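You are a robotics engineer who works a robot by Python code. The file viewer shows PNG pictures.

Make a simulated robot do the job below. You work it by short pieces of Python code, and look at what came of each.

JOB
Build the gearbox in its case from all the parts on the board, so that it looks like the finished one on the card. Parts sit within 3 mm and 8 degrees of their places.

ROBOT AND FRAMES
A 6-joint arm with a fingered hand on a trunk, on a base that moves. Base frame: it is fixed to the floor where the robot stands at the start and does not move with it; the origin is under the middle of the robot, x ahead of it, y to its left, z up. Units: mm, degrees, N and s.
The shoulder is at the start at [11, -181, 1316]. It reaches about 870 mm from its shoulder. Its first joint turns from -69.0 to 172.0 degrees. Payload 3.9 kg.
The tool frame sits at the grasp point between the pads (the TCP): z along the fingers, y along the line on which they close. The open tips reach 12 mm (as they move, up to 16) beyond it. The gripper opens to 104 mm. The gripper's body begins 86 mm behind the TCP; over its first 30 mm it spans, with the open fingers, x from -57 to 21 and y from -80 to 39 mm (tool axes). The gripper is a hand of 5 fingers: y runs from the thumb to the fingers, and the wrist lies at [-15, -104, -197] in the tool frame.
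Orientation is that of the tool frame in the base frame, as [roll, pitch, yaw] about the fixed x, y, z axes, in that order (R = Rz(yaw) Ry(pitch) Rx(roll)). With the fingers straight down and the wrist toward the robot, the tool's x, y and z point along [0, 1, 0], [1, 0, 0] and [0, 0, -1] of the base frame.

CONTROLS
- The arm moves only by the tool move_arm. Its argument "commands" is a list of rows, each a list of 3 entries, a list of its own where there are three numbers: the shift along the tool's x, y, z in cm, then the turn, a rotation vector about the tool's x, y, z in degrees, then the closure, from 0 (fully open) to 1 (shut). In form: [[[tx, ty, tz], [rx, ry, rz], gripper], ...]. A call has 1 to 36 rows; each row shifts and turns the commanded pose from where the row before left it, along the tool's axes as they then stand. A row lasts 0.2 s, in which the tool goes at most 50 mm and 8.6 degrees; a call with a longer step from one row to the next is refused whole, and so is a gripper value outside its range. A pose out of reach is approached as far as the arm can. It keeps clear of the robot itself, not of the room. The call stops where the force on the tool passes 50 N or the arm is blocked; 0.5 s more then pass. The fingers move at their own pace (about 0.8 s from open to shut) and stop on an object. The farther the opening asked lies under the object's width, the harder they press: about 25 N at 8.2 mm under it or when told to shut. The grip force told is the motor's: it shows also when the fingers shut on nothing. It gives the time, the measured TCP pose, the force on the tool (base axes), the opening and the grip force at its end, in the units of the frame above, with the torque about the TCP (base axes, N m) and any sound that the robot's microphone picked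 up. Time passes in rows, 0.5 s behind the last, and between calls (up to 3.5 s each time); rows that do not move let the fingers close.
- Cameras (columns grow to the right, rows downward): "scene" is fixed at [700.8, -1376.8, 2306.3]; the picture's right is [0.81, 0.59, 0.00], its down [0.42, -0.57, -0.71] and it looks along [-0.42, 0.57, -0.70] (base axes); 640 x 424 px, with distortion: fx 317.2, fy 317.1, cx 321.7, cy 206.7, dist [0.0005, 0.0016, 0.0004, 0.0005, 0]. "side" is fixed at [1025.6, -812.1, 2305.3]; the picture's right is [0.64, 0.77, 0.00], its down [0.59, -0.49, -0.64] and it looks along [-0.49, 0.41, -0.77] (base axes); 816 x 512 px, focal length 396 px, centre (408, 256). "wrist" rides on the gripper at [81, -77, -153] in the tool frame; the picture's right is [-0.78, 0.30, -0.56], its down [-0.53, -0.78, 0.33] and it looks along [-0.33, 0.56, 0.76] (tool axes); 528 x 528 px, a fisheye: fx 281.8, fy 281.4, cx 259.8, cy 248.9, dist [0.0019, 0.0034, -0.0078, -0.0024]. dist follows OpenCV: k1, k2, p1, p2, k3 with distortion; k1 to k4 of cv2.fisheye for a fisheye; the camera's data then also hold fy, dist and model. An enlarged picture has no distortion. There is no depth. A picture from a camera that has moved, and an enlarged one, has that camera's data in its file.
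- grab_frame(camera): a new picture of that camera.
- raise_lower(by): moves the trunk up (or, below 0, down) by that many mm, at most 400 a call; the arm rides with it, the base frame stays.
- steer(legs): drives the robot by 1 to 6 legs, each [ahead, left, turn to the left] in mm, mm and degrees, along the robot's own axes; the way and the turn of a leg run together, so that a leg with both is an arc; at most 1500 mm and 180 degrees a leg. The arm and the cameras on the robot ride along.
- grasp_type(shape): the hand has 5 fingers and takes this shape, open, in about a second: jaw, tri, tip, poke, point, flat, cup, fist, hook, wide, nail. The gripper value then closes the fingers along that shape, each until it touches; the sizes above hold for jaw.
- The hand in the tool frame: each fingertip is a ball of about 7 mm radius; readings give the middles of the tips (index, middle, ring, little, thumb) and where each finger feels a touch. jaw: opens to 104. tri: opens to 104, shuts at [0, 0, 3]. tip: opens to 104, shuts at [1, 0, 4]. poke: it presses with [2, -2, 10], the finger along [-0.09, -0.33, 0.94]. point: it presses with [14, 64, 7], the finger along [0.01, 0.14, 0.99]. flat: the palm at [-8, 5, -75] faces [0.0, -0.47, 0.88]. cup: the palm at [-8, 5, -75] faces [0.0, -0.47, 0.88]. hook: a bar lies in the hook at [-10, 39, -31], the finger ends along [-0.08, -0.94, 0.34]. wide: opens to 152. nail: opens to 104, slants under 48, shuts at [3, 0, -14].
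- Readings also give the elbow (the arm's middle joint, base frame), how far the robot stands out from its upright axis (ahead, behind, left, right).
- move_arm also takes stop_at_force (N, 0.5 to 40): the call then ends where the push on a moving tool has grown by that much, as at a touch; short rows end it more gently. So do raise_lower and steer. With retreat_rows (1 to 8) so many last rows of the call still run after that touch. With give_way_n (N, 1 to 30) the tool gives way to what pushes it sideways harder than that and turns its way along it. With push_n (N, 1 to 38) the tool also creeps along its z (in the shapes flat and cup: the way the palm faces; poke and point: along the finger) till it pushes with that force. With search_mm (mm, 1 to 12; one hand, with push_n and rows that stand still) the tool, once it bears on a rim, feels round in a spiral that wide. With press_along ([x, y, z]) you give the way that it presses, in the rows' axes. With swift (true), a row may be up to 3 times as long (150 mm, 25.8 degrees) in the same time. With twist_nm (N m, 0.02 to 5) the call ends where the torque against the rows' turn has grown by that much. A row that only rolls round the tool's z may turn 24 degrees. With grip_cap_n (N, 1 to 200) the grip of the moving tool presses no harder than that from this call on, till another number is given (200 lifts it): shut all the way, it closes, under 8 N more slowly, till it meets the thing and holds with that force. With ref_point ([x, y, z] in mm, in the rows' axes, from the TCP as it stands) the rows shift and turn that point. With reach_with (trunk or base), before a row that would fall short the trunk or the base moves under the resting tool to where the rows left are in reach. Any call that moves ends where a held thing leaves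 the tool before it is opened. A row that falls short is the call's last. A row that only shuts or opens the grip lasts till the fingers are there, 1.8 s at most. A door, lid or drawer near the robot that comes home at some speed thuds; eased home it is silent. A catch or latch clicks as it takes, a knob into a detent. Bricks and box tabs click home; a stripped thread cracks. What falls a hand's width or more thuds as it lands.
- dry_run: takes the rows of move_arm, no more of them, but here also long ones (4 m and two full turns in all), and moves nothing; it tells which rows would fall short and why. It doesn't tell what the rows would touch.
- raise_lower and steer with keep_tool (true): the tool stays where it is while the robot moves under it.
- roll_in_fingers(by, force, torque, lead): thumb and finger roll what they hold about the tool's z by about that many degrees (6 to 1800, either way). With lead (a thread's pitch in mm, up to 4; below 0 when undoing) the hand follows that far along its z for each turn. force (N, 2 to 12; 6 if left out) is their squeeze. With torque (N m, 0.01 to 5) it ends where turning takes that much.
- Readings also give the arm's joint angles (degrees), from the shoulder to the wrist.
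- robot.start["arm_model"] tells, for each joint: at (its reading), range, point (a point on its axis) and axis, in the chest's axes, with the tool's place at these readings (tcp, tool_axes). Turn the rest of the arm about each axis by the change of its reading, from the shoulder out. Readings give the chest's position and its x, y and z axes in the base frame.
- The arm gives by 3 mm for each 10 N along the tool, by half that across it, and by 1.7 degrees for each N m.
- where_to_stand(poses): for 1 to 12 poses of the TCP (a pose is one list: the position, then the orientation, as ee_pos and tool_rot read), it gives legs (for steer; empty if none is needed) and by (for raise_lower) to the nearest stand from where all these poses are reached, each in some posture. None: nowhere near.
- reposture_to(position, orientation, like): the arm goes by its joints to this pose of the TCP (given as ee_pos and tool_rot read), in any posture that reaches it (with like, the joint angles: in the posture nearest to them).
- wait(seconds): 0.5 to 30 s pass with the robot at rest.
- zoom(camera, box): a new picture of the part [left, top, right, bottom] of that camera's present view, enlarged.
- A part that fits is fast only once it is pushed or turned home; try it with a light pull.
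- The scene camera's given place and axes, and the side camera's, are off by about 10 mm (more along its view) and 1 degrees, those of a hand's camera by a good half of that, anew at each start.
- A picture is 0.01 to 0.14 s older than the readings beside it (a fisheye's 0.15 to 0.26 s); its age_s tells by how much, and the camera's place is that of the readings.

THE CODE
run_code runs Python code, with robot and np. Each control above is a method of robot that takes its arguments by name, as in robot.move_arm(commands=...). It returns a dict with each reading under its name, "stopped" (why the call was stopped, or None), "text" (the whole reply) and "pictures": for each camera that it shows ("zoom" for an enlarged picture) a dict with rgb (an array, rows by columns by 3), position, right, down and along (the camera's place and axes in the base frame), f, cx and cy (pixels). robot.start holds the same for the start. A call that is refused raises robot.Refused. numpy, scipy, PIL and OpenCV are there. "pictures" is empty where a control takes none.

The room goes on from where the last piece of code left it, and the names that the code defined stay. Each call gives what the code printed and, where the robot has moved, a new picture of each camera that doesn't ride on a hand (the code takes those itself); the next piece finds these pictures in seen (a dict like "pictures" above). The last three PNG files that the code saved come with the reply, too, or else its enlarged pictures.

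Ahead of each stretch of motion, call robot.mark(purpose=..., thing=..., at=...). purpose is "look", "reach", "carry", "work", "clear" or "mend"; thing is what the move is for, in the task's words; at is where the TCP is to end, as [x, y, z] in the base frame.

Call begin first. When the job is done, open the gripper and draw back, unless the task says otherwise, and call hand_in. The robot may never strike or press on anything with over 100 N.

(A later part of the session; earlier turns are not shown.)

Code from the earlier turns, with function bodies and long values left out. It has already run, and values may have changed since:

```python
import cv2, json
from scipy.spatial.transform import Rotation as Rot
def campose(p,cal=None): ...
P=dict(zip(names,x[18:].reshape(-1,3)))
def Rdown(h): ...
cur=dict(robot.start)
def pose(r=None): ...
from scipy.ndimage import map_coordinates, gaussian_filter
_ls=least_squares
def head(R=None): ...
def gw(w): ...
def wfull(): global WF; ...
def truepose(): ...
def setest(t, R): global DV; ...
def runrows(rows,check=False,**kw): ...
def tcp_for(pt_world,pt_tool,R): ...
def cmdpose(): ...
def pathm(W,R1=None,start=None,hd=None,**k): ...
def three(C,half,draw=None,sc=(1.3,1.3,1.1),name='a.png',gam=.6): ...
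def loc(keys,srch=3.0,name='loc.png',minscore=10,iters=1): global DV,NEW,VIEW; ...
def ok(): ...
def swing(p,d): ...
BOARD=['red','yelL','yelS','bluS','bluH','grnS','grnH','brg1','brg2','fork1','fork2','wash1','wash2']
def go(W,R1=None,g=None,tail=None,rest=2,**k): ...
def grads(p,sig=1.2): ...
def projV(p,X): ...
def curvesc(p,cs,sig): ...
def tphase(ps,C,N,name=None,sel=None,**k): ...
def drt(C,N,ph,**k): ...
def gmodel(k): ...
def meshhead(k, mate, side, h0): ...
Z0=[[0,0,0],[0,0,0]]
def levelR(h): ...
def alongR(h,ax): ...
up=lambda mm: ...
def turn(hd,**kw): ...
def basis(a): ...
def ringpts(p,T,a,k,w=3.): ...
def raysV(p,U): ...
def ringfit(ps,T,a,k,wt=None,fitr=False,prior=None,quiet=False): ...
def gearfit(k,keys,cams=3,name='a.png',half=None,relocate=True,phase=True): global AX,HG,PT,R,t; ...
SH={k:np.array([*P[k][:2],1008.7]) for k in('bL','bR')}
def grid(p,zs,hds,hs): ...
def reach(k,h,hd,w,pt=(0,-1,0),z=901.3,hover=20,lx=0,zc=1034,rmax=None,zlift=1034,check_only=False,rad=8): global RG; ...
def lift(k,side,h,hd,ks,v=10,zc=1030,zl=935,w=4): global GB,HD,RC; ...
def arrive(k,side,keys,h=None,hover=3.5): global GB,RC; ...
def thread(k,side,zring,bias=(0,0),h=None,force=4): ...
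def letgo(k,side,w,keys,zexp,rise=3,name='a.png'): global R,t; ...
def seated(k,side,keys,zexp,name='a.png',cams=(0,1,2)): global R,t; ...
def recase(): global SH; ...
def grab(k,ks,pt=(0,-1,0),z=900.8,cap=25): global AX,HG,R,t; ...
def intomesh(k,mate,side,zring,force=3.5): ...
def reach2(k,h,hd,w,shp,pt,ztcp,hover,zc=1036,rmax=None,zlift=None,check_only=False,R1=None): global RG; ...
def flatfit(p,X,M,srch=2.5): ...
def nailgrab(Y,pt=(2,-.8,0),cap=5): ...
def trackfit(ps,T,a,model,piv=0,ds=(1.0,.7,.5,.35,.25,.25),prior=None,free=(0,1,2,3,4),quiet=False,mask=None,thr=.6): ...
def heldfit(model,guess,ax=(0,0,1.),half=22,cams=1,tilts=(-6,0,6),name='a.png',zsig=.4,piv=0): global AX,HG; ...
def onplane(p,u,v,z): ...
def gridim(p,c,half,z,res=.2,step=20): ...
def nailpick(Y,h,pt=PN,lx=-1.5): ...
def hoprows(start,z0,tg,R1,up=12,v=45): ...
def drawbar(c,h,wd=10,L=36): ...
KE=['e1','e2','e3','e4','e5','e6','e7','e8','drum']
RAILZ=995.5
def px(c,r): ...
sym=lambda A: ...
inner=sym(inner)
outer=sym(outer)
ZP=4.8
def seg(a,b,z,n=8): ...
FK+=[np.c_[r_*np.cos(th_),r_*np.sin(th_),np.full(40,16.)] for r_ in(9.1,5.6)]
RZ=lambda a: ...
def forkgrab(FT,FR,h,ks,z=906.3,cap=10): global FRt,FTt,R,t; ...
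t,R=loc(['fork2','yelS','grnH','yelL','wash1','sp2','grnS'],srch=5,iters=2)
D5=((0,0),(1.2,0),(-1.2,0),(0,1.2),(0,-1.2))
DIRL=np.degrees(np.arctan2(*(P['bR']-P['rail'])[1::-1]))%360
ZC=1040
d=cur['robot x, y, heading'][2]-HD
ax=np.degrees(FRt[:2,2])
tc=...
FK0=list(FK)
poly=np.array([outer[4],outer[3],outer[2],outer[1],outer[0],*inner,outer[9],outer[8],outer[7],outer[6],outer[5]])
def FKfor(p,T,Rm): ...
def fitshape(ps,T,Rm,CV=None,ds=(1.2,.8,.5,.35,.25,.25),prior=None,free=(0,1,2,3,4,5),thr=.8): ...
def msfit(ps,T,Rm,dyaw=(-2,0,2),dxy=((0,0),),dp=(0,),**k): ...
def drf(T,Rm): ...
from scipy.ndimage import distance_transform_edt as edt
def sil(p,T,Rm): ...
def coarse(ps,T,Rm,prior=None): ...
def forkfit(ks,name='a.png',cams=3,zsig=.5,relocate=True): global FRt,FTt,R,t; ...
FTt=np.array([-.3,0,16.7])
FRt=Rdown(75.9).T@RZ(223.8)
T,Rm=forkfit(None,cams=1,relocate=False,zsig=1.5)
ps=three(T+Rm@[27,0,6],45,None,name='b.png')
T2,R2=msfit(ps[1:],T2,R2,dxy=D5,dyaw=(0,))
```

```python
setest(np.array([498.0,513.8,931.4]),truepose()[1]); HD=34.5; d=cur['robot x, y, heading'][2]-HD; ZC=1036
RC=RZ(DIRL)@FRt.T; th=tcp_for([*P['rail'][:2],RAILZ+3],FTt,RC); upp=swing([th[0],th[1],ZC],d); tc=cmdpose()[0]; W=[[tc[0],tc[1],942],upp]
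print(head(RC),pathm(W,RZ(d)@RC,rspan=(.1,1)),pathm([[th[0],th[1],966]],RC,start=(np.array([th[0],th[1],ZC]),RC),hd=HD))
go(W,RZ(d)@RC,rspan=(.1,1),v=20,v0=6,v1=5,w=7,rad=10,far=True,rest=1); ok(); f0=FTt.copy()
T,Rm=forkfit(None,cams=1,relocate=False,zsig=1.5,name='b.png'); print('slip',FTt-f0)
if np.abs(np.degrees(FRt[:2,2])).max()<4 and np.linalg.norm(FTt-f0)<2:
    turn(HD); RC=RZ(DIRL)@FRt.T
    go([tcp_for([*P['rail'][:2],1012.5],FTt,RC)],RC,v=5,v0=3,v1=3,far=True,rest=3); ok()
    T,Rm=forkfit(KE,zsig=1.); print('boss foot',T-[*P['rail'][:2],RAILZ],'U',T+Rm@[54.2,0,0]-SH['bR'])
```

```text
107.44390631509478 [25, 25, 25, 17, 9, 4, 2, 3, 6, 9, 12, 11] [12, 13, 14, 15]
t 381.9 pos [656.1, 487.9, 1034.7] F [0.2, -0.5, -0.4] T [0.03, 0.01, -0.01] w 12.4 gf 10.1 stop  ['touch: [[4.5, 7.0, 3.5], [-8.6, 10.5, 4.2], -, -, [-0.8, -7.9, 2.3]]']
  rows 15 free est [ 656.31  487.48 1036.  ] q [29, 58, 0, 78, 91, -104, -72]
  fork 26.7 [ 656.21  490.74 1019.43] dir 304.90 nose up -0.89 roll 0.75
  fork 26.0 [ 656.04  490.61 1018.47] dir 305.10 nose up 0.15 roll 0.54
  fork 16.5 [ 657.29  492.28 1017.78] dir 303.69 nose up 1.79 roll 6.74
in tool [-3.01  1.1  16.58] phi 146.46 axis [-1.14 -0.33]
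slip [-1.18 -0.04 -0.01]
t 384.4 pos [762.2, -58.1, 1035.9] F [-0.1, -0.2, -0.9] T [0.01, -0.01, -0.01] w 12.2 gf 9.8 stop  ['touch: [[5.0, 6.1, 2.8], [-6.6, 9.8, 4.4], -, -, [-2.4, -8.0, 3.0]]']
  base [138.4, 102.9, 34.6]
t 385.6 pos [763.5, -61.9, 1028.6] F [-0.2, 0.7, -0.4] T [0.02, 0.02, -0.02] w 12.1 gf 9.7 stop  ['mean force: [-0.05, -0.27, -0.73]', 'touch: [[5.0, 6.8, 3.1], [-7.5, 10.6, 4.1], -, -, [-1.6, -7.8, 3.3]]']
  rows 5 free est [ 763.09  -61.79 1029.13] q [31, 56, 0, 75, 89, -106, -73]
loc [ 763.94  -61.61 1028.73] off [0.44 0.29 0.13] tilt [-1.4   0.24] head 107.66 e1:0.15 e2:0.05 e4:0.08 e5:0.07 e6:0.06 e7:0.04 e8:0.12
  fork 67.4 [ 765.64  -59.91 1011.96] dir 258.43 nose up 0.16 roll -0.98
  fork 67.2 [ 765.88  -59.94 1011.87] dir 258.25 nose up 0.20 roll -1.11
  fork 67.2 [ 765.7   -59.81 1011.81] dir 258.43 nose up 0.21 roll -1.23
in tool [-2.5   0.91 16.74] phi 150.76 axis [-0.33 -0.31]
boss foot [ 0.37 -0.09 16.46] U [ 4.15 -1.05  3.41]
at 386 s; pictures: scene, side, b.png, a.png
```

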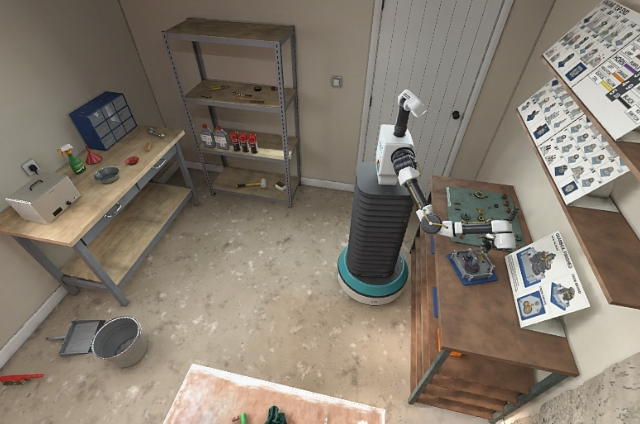

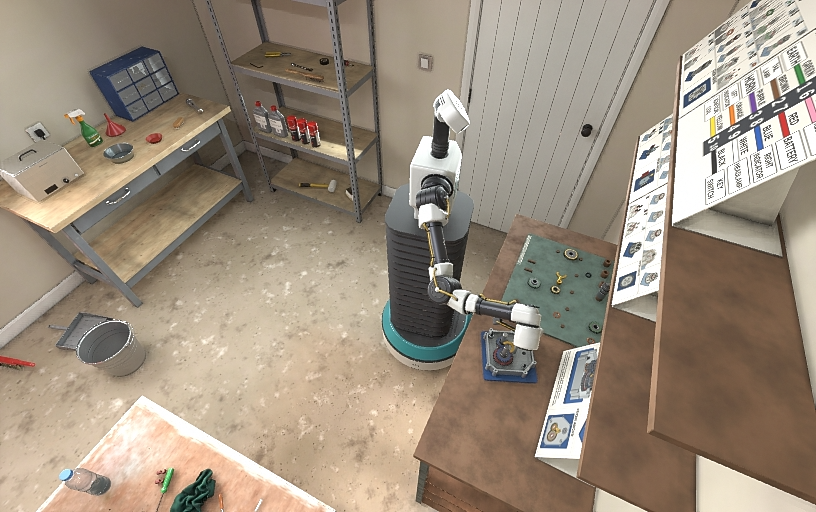

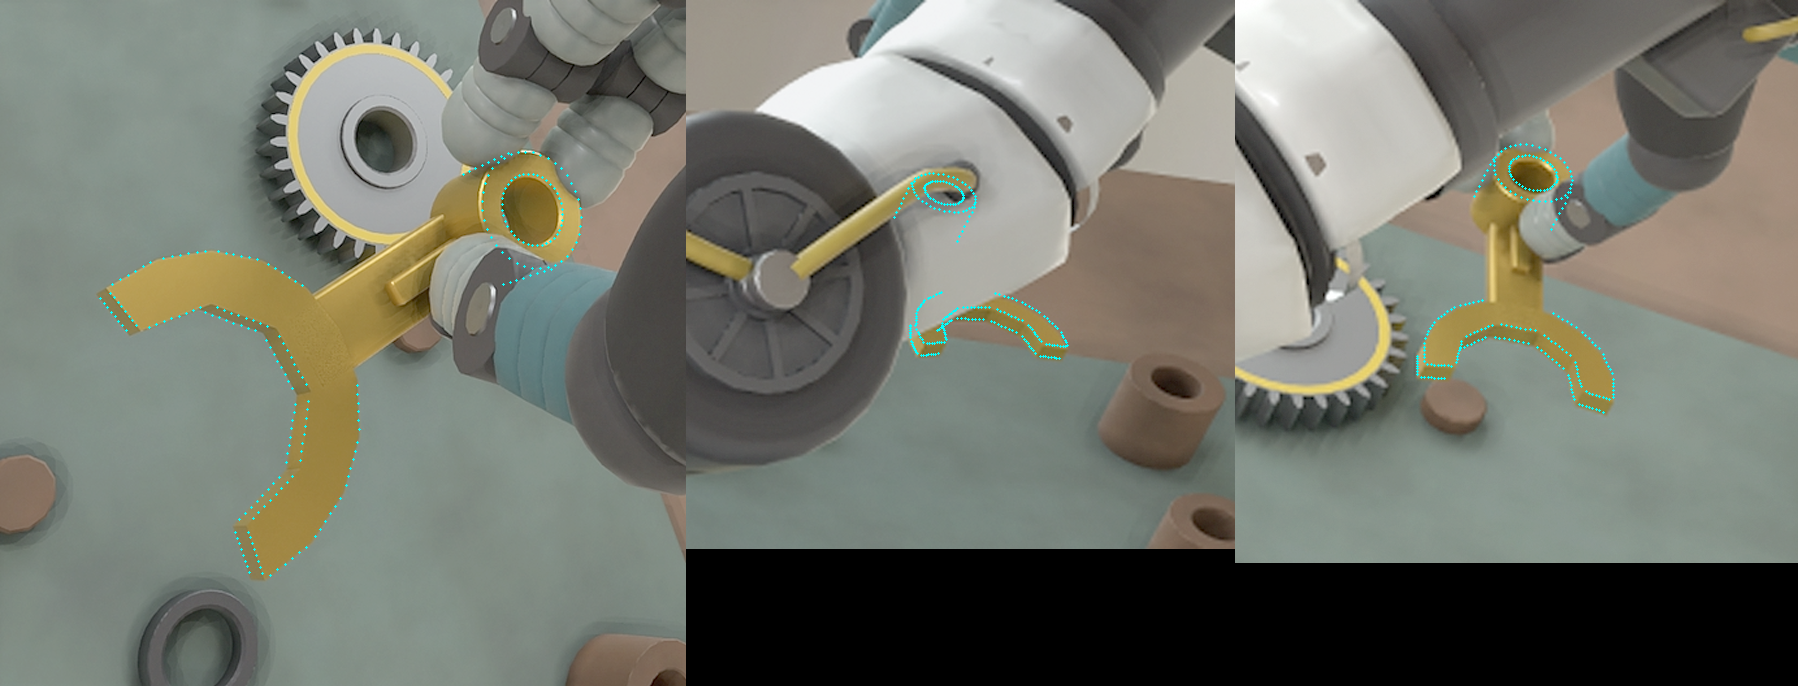

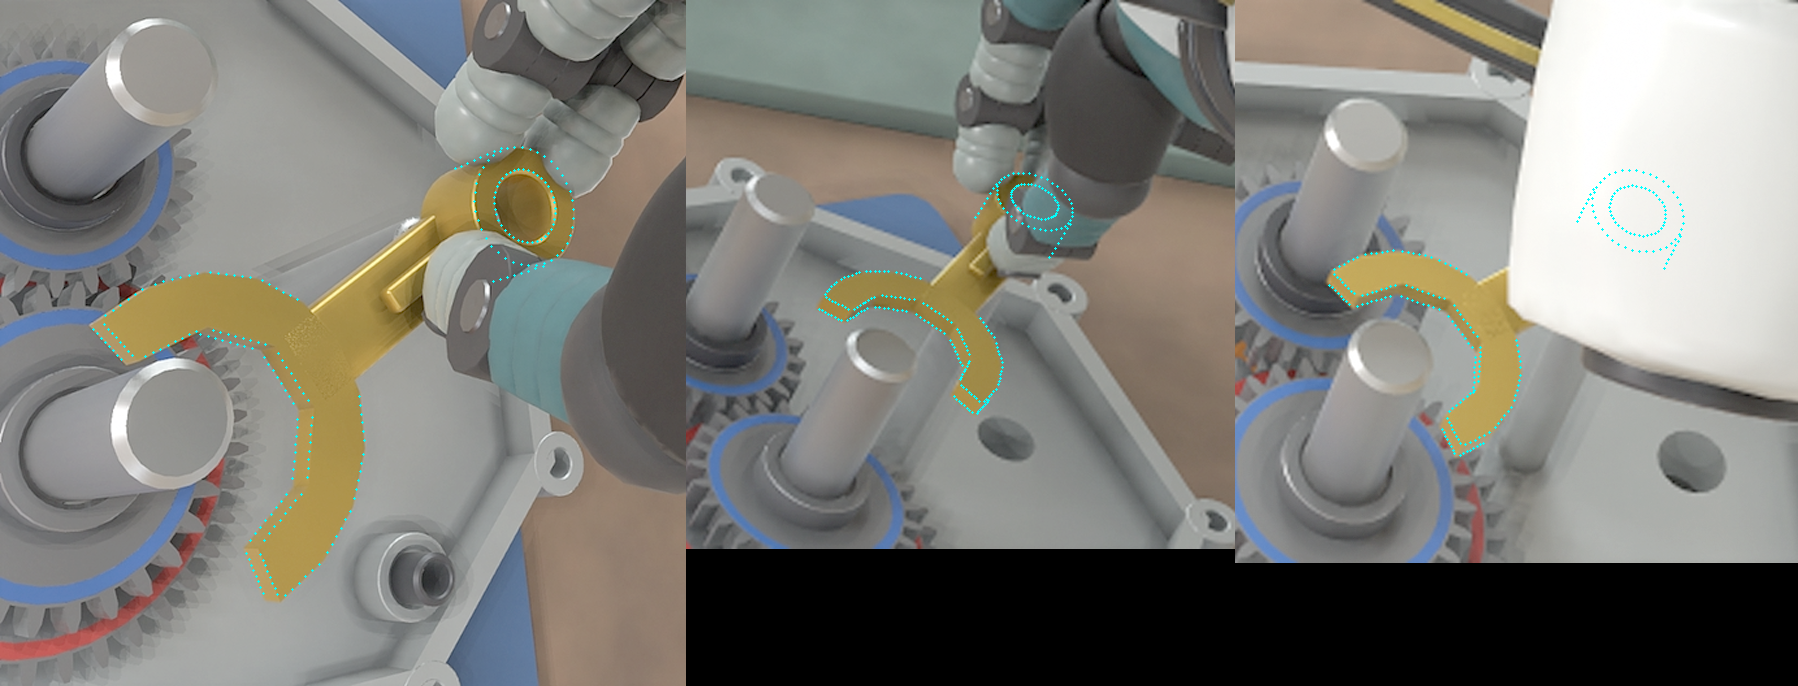

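```python
RT=np.array([765.5,-59.75,RAILZ]); RC=RZ(DIRL)@FRt.T
go([tcp_for(RT+[0,0,2.5],FTt,RC)],RC,v=4,v0=2,v1=3,w=2,rspan=(0,.5),rest=2,kw=dict(stop_at_force=3)); ok()
T,Rm=forkfit(KE,zsig=1.,cams=2); print('boss foot',T-RT,'U',T+Rm@[54.2,0,0]-SH['bR'])
```

```text
t 387.0 pos [761.7, -61.6, 1014.8] F [0.4, -0.6, -0.9] T [0.03, -0.01, 0.02] w 12.2 gf 10.2 stop  ['mean force: [0.1, -0.07, -0.36]', 'touch: [[3.3, 7.0, 2.6], [-7.6, 9.9, 2.9], -, -, [-2.5, -8.1, 3.0]]']
  rows 6 free est [ 763.4   -61.29 1014.75] q [26, 58, 0, 78, 91, -99, -70]
loc [ 762.68  -62.25 1015.84] off [ 0.98 -0.65  1.04] tilt [-0.44 -0.06] head 103.65 e1:0.15 e2:0.05 e5:0.05 e6:0.07 e7:0.02 e8:0.13
  fork 49.1 [765.78 -60.3  999.01] dir 253.64 nose up -1.77 roll 2.74
  fork 49.1 [766.07 -60.41 998.8 ] dir 253.38 nose up -1.49 roll 2.62
  fork 46.1 [766.69 -60.68 998.75] dir 252.87 nose up -1.24 roll 3.51
in tool [-3.61  1.15 16.8 ] phi 150.01 axis [-3.7   0.11]
boss foot [ 0.28 -0.55  3.51] U [ -0.09  -0.32 -11.36]
at 387 s; pictures: scene, side, a.png
```

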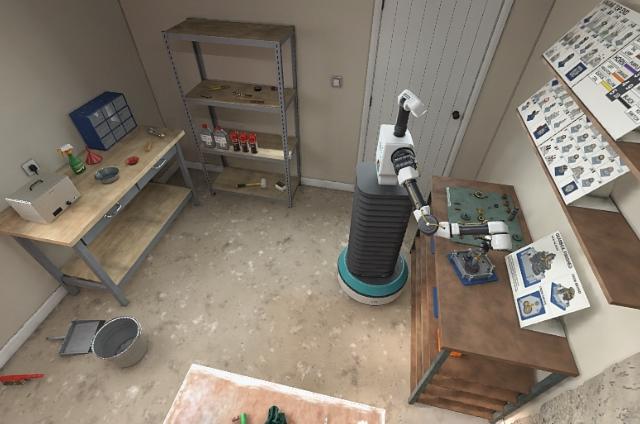

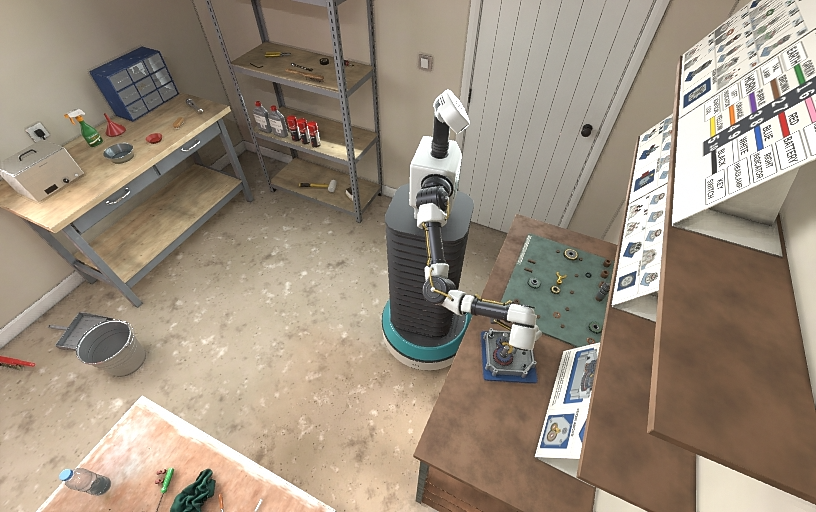

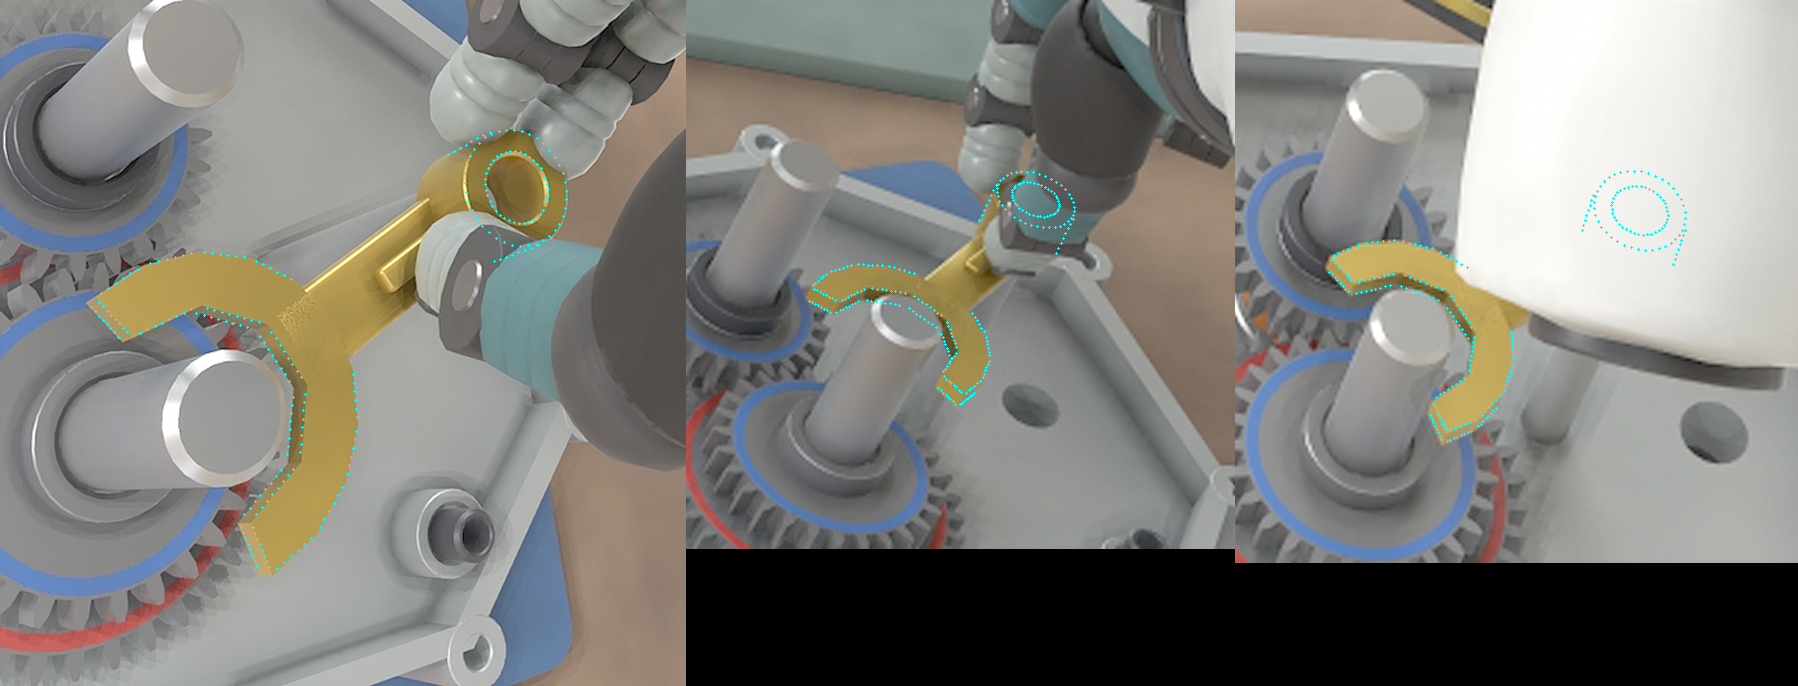

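```python
ps=three(T+Rm@[27,0,6],45,None); out=[]
for sel in([0],[0,1,2]):
    pp=[ps[i] for i in sel]; out=[]
    for pit in(-1.5,0,1.5):
        for rol in(-2,0,2):
            R0=RZ(254)@Rot.from_euler('yx',[pit,rol],degrees=True).as_matrix(); top=T+Rm@[0,0,16]
            T_,R_,sc=fitshape(pp,top-R0@[0,0,16],R0,ds=(1.,.7,.5,.35,.25,.25),prior=lambda T_,R_:(((T_-t)@R)[2]-16.8)/1*3); out.append((sc,T_,R_))
    out.sort(key=lambda o:-o[0])
    for sc,T_,R_ in out[:3]: print(sel,'%.1f'%sc,T_-RT,'dir %.2f'%(np.degrees(np.arctan2(R_[1,0],R_[0,0]))%360),'nose up %.2f roll %.2f'%(np.degrees(R_[2,0]),np.degrees(R_[2,1])))
_,T2,R2=out[0]; three(T+Rm@[27,0,6],45,drf(T2,R2),sc=(1.7,1,1))
```

```text
[0] 27.5 [ 0.1  -0.91  3.73] dir 253.59 nose up -0.83 roll 1.76
[0] 27.5 [ 0.12 -0.91  3.73] dir 253.57 nose up -0.84 roll 1.81
[0] 27.5 [ 0.14 -0.92  3.73] dir 253.55 nose up -0.84 roll 1.85
[0, 1, 2] 69.4 [ 0.49 -0.66  3.46] dir 253.46 nose up -1.65 roll 2.45
[0, 1, 2] 69.4 [ 0.49 -0.66  3.47] dir 253.46 nose up -1.65 roll 2.46
[0, 1, 2] 69.4 [ 0.48 -0.65  3.46] dir 253.48 nose up -1.67 roll 2.42
at 387 s; pictures: a.png
```

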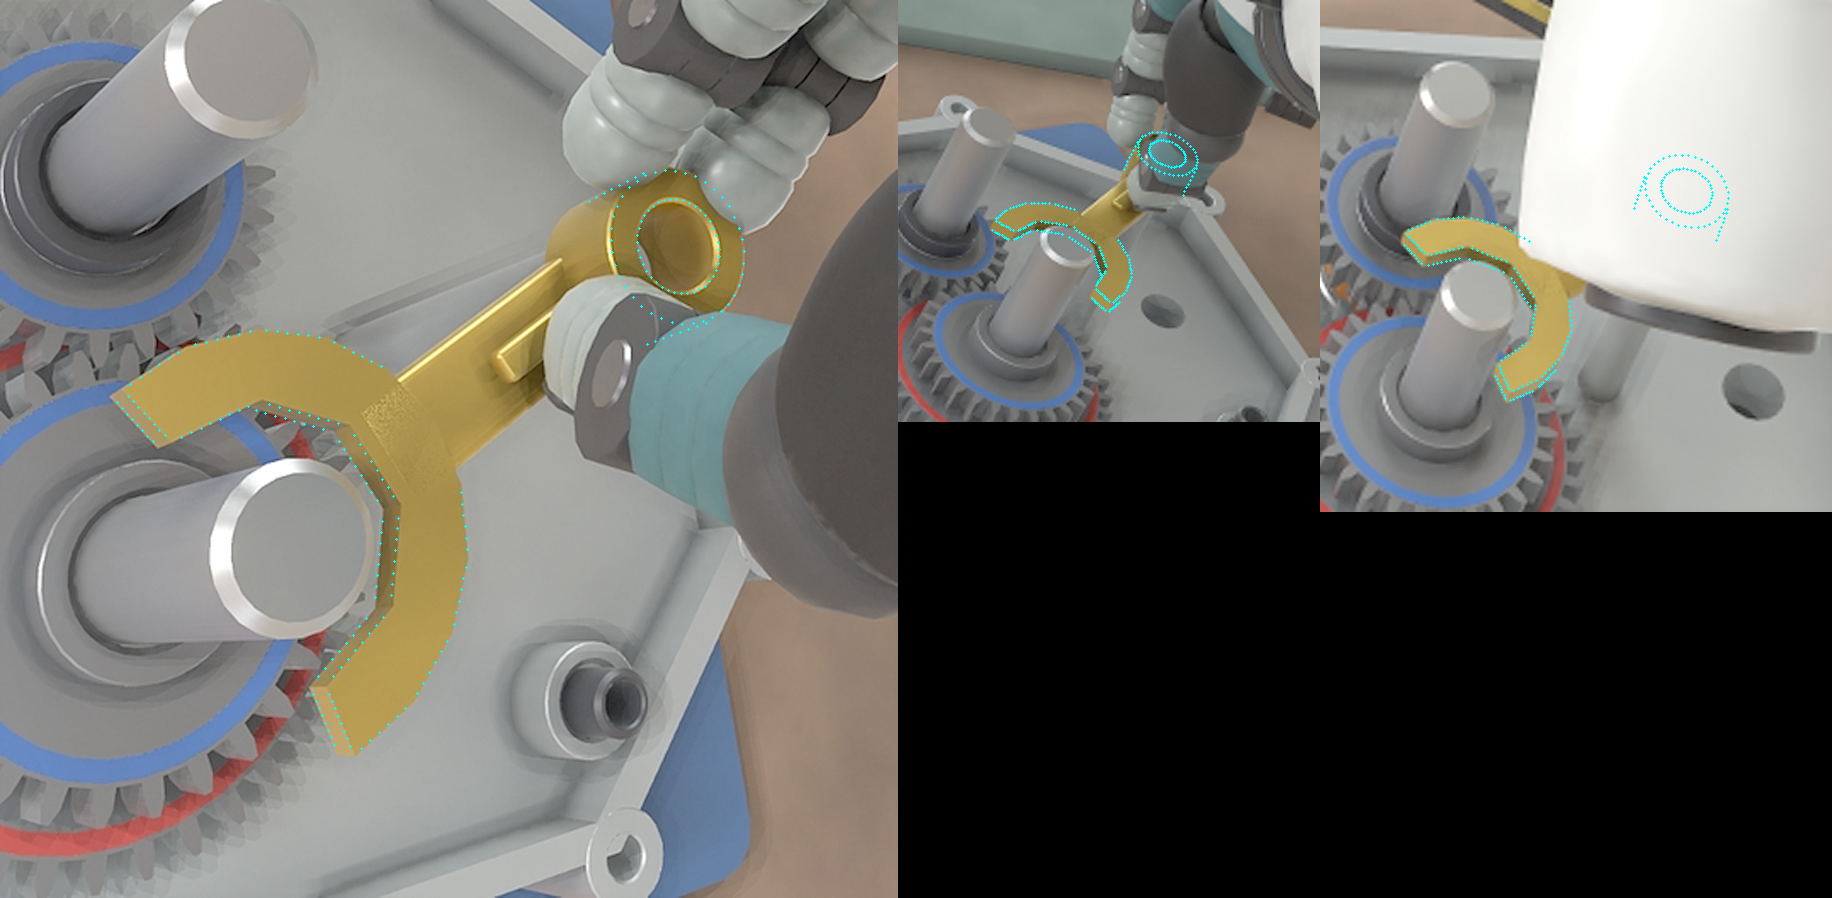

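```python
T=RT+[.3,-.8,3.6]; Rm=RZ(253.55)@Rot.from_euler('yx',[1.25,2.1],degrees=True).as_matrix(); print(np.degrees(Rm[2,:2])); FTt=(T-t)@R; FRt=R.T@Rm
RC=RZ(DIRL)@FRt.T
a_=tcp_for(RT+[0,0,1.5],FTt,RC); b_=tcp_for([*P['rail'][:2],962],FTt,RC); print(t,a_,b_)
go([a_,b_],RC,rspan=(0,.06),v=5,v0=2,v1=3,w=2,rad=.5,kw=dict(stop_at_force=3),rest=2); print(cur['fingertips'])
T,Rm=forkfit(KE,zsig=1.,cams=3); print('boss foot',T-P['rail'],'U',T+Rm@[54.2,0,0]-P['bR'])
```

```text
[-1.25  2.1 ]
[ 762.68  -62.25 1015.84] [ 763.09  -61.3  1013.87] [762.87 -61.38 978.87]
t 389.4 pos [763.3, -60.0, 975.8] F [-0.4, 0.1, -0.3] T [0.01, 0.0, 0.04] w 12.2 gf 9.7 stop  ['mean force: [-0.07, 0.25, -0.92]', 'touch: [[3.8, 7.5, 3.1], [-7.3, 9.7, 3.2], -, -, [-0.9, -8.2, 3.6]]']
  rows 11 free est [762.87 -61.38 978.87] q [28, 53, 0, 72, 85, -101, -75]
[[8.1, 11.1, 2.2], [-7.8, 14.0, 3.4], [-24.6, -3.5, -65.2], [-36.7, -5.1, -70.9], [1.0, -13.7, 3.0]]
loc [763.35 -60.32 977.84] off [ 0.05 -0.32  2.04] tilt [-2.6  -0.69] head 104.35 e1:0.14 e2:0.02 e5:0.05 e6:0.02 e7:0.05 e8:0.12
  fork 57.3 [765.77 -58.76 961.14] dir 252.24 nose up -1.04 roll 0.69
  fork 57.3 [765.69 -58.76 960.98] dir 252.20 nose up -0.93 roll 1.23
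  fork 55.1 [766.37 -58.99 961.99] dir 251.74 nose up -1.91 roll 0.89
in tool [-3.52  0.92 16.56] phi 147.97 axis [-3.82  0.55]
boss foot [ 0.5   1.06 42.42] U [-1.37  1.59 41.43]
at 389 s; pictures: scene, side, a.png
```

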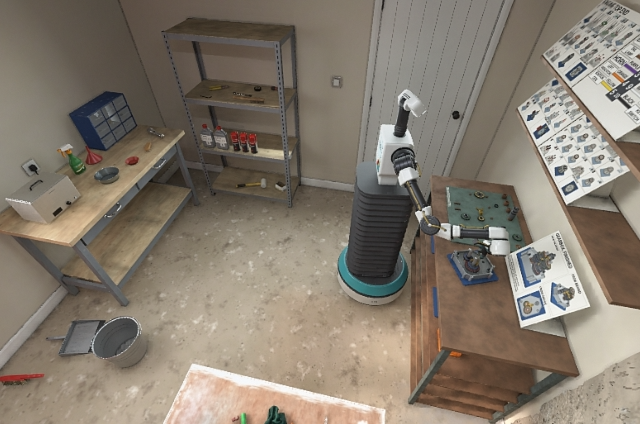

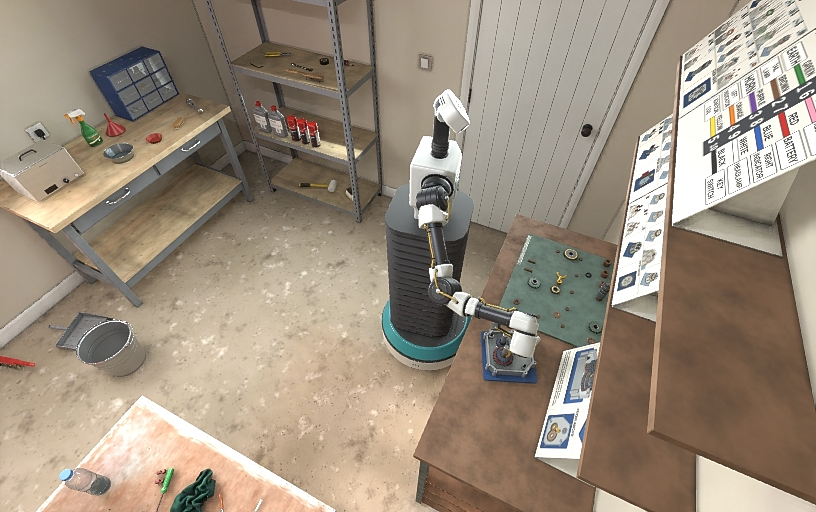

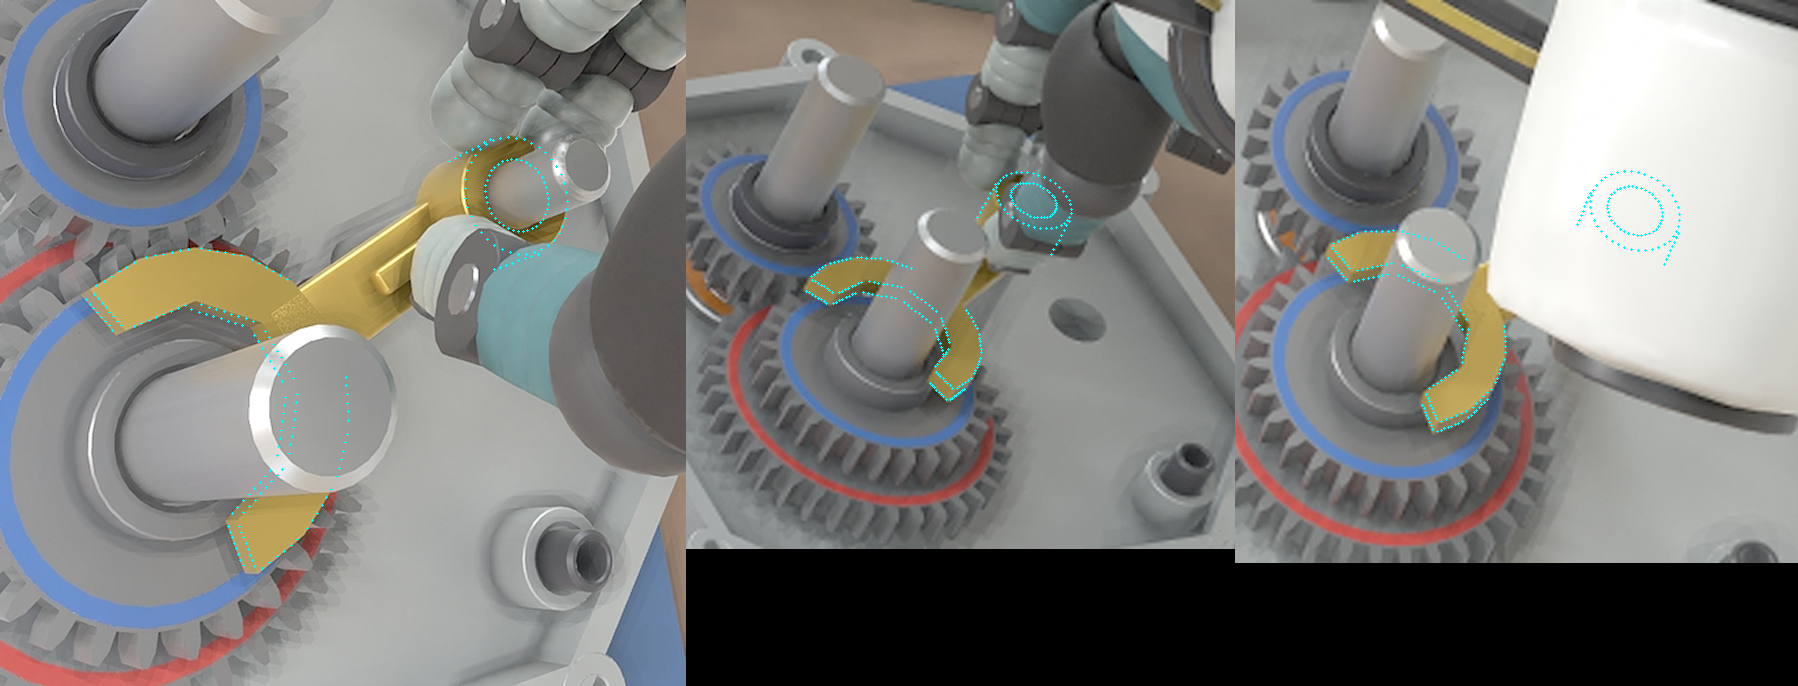

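```python
RC=RZ(DIRL)@Rot.from_euler('yx',[.4,.3],degrees=True).as_matrix()@FRt.T
a_=tcp_for([*P['rail'][:2],960.8],FTt,RC); b_=tcp_for([*P['rail'][:2],951.0],FTt,RC); print(t,a_,b_)
go([a_,b_],RC,rspan=(0,.15),v=3.5,v0=1.2,v1=2.5,w=1.2,rad=.3,kw=dict(stop_at_force=2.5),rest=2); print(cur['fingertips'])
T,Rm=forkfit(KE,zsig=1.,cams=3); print('boss foot',T-P['rail'],'U',T+Rm@[54.2,0,0]-P['bR'])
```

```text
[763.35 -60.32 977.84] [763.06 -61.32 977.54] [763.06 -61.32 967.74]
t 391.0 pos [764.5, -62.3, 967.6] F [0.8, -0.2, -0.2] T [0.04, 0.0, 0.0] w 12.1 gf 9.6 stop  ['mean force: [-0.53, -0.26, -0.63]', 'touch: [[3.8, 7.0, 2.8], [-6.5, 10.2, 4.0], -, -, [-0.9, -7.7, 3.1]]']
  rows 7 free est [763.06 -61.32 967.74] q [30, 50, 0, 68, 82, -104, -78]
[[8.1, 11.1, 2.2], [-7.8, 14.0, 3.4], [-24.6, -3.5, -65.2], [-36.7, -5.1, -70.9], [1.0, -13.7, 3.0]]
loc [763.54 -61.27 967.82] off [-0.96  1.03  0.22] tilt [-3.24 -1.33] head 106.35 e1:0.18 e2:0.08 e3:0.58 e5:0.07 e6:0.03 e7:0.04 e8:0.08
  fork 53.9 [766.07 -59.51 950.65] dir 254.77 nose up -1.07 roll 0.66
  fork 50.1 [765.66 -60.56 951.69] dir 255.14 nose up -1.56 roll -0.76
  fork 49.8 [766.05 -59.56 951.1 ] dir 254.43 nose up -1.75 roll 1.45
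in tool [-3.97  1.09 16.96] phi 148.53 axis [-4.6   0.94]
boss foot [ 0.8   0.32 31.93] U [ 1.22  0.17 30.91]
at 391 s; pictures: scene, side, a.png
```

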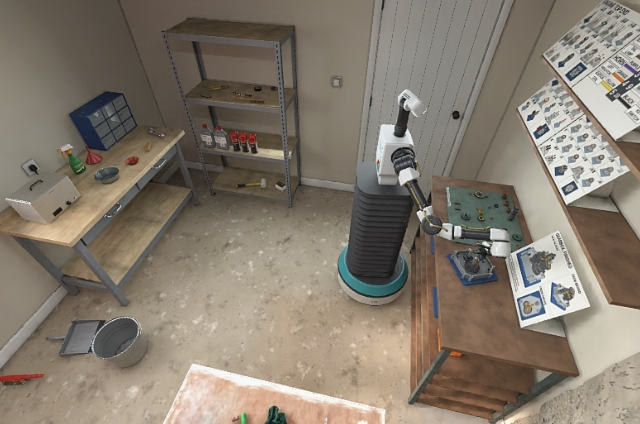

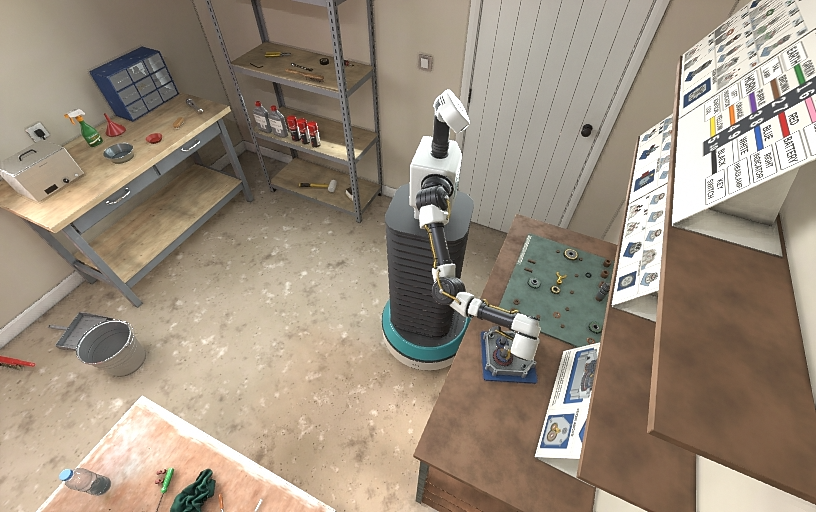

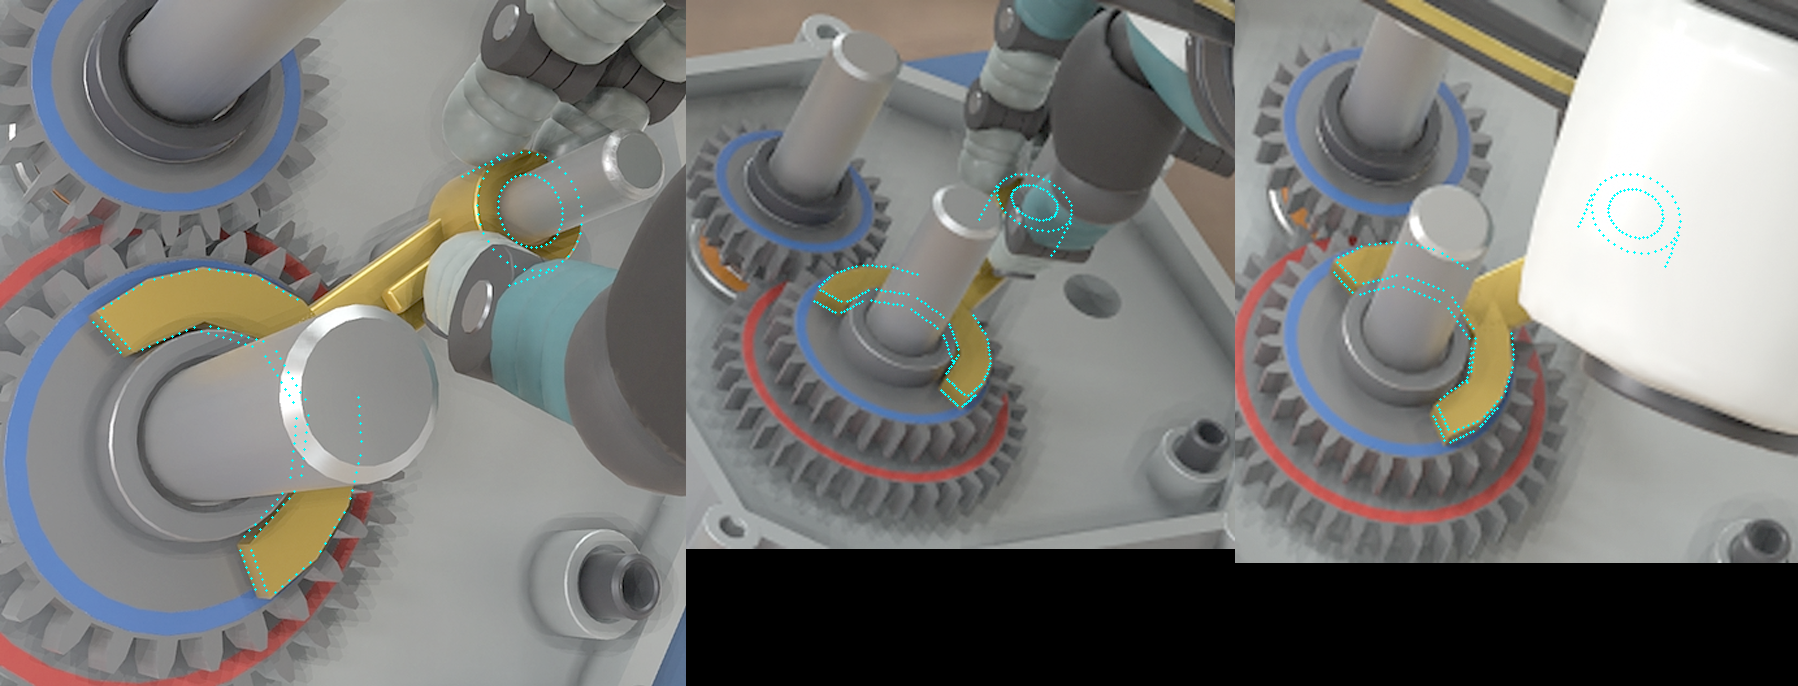

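```python
robot.mark(purpose='clear',thing='fork',at=np.round(t+[0,0,20],1).tolist())
up=lambda mm:(truepose()[1].T@np.array([0,0,mm/10.])).tolist()
runrows([Z0+[gw(25)],Z0+[gw(25)],[up(4),[0,0,0],gw(25)],[up(10),[0,0,0],gw(25)],Z0+[gw(25)]]); ok()
BOARD.remove('fork1')
def forkseat(side,z,cams=(1,2),name='a.png'):
    a=np.degrees(np.arctan2(*(P[side]-P['rail'])[1::-1])); T=np.array([*P['rail'][:2],z]); Rm=RZ(a); Cf=T+Rm@[27,0,6]; ps=three(Cf,50,None,name=name)
    T1,R1=msfit([ps[i] for i in cams],T,Rm,dyaw=(-1,0,1),dxy=D5); print('off',T1-T,'U',T1+R1@[54.2,0,0]-[*P[side][:2],z]); three(Cf,50,drf(T1,R1),name=name)
t,R=loc(KE,name=None); forkseat('bR',950.6,cams=(0,1,2))
grid(P['grnH'],[900,960,1030],[46,50,54,58],[80,90,100,110,120,130])
grid(P['bL'],[968,1030],[21,23,25,27],[60,70,80,88,95])
reach('grnH',115,52,66,check_only=True)
```

```text
t 393.1 pos [763.7, -61.8, 981.8] F [-0.7, 0.6, -0.6] T [-0.02, 0.03, 0.0] w 24.1 gf 0.2 stop  []
  rows 5 free est [763.54 -61.27 981.82] head 106.4 q [30, 52, 0, 70, 83, -105, -76]
loc [763.14 -61.66 982.01] off [-0.56  0.14  0.21] tilt [-3.22 -1.35] head 106.37 e1:0.12 e2:0.03 e5:0.03 e6:0.03 e7:0.03 e8:0.09
  fork 57.0 [765.87 -59.21 948.26] dir 255.59 nose up 2.60 roll -0.40
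  fork 56.8 [766.03 -59.31 948.28] dir 255.48 nose up 2.82 roll 0.10
  fork 56.7 [765.93 -59.29 948.29] dir 255.58 nose up 2.84 roll -0.15
off [ 0.6   0.62 -2.34] U [1.78 0.32 0.12]
        80   90  100  110  120  130
  46     2    8   10    7    3    .
  50    13   15   18   16   12    6
  54    10   12   15   19   23   16
  58    -7    .   -6    1    7   13
        60   70   80   88   95
  21    21   22   20   14    9
  23    14   16   19   18   12
  25     5    9   13   16   17
  27   -10    0    5   10   13
  up [ 628.89  127.83 1034.  ] head 98 margins [10, 10, 14, 15, 16, 20, 23, 21, 20] [20, 22, 23, 24, 25]
at 393 s; pictures: scene, side, a.png
```

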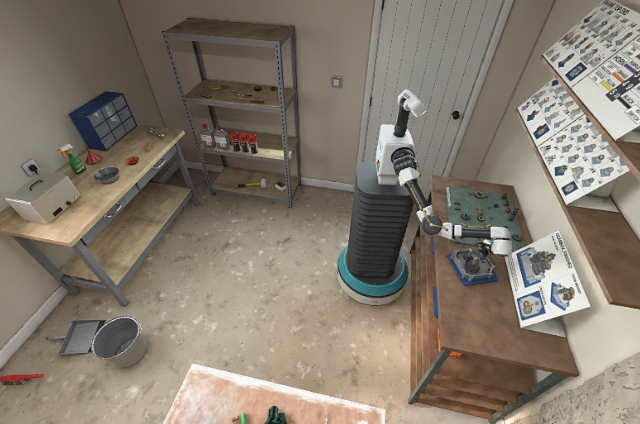

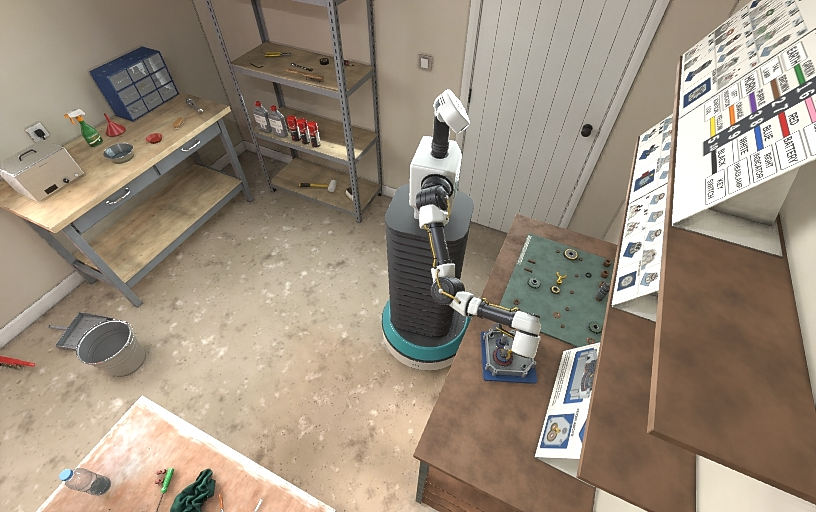

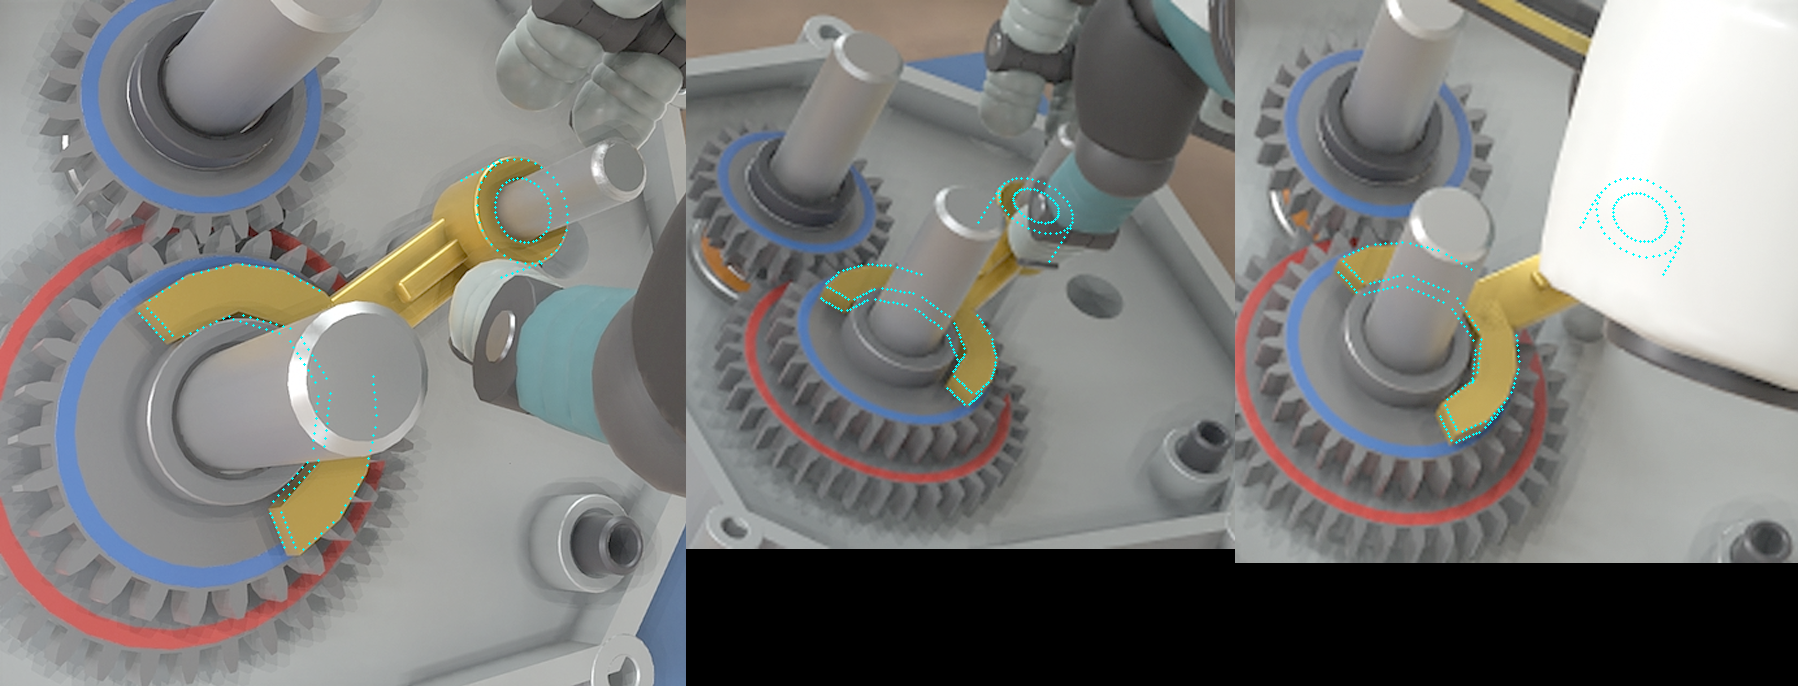

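```python
reach('grnH',115,52,66)
ks=['grnH','yelS','fork2','wash1','yelL','sp2','grnS']
t,R=loc(ks,srch=4,iters=2)
T1,a1,ph=grab('grnH',ks,cap=22)
```

```text
up [ 628.89  127.83 1034.  ] head 98 margins [10, 10, 14, 15, 16, 20, 23, 21, 20] [20, 22, 23, 24, 25]
t 396.1 pos [629.3, 128.9, 1032.3] F [-0.7, 0.3, 0.5] T [0.04, 0.0, 0.0] w 65.8 gf 0.1 stop  []
  rows 10 free est [ 628.89  127.83 1034.  ] q [17, 40, 0, 120, 73, -97, -30]
t 397.6 pos [598.4, 274.9, 1033.5] F [0.6, -0.5, -0.6] T [-0.02, -0.01, -0.02] w 65.8 gf 0.0 stop  []
  base [135.1, 102.4, 51.7]
t 399.4 pos [598.3, 273.3, 919.9] F [-0.7, -0.4, -0.3] T [0.0, -0.02, -0.03] w 65.8 gf 0.1 stop  ['mean force: [0.11, -0.03, -0.28]']
  rows 7 free est [598.99 273.36 921.3 ] q [8, 30, 0, 111, 62, -91, -45]
loc [598.79 272.63 919.98] off [ 0.49 -0.67  0.08] tilt [-0.15  0.15] head 115.11 grnH:0.10 wash1:0.06 yelL:0.07 grnS:0.05
phase grnH 7.65 of 13.85 contrast 2.73 [7.6]
heading 115.10574037212092 -> 111.49485126856135
t 400.7 pos [599.2, 272.4, 901.7] F [0.0, -0.2, 1.1] T [0.02, -0.04, -0.02] w 65.8 gf 0.2 stop  ['mean force: [-0.13, 0.3, 1.0]', 'touch: [-, [-12.6, 40.2, 11.9], -, -, -]']
  rows 6 free est [598.97 273.35 900.8 ] q [6, 28, 0, 110, 58, -88, -44]
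loc [599.4  273.51 901.34] off [ 0.2   1.11 -0.36] tilt [ 0.01 -0.05] head 111.32 grnH:0.14 wash1:0.10 yelL:0.04 grnS:0.04
gear in tool [ 0.38 -0.99 -0.82] [[9.7, 39.3, 3.5], [-8.5, 39.3, 3.9], [-25.4, -6.9, -55.8], [-35.3, -8.1, -60.5], [-0.5, -40.2, 3.0]]
t 402.7 pos [599.0, 272.2, 901.2] F [-0.4, 0.7, 3.1] T [0.03, 0.05, 0.02] w 42.1 gf 21.7 stop  ['mean force: [-0.17, 0.05, 3.29]', 'touch: [[7.9, 26.1, 4.2], [-9.8, 26.1, 4.3], -, -, [0.0, -27.9, 2.4]]']
  rows 2 NOT free est [599.2  273.31 900.84] head 111.3 q [6, 28, 0, 110, 58, -88, -44]
[[10.5, 28.0, 4.7], [-11.6, 28.7, 3.6], [-24.7, -6.5, -63.6], [-36.5, -6.4, -69.3], [0.0, -32.2, 2.5]]
loc [598.98 273.26 901.05] off [-0.02  1.06 -0.15] tilt [-0.01 -0.16] head 111.34 yelS:0.17 wash1:0.15 yelL:0.13 grnS:0.09
ring [600.61 273.15 902.03] tilt [ 0.   -0.02] n [106, 61, 60] rms 0.35 r 21.44 offs [-0.  -0.   0.2  0.2  0.1  0.1]
phase grnH 3.73 of 13.85 contrast 2.06 [3.7]
HG [-1.48 -0.7  -0.98] AX [-0.06  0.13] PT 3.15
at 403 s; pictures: scene, side, loc.png, a.png
```

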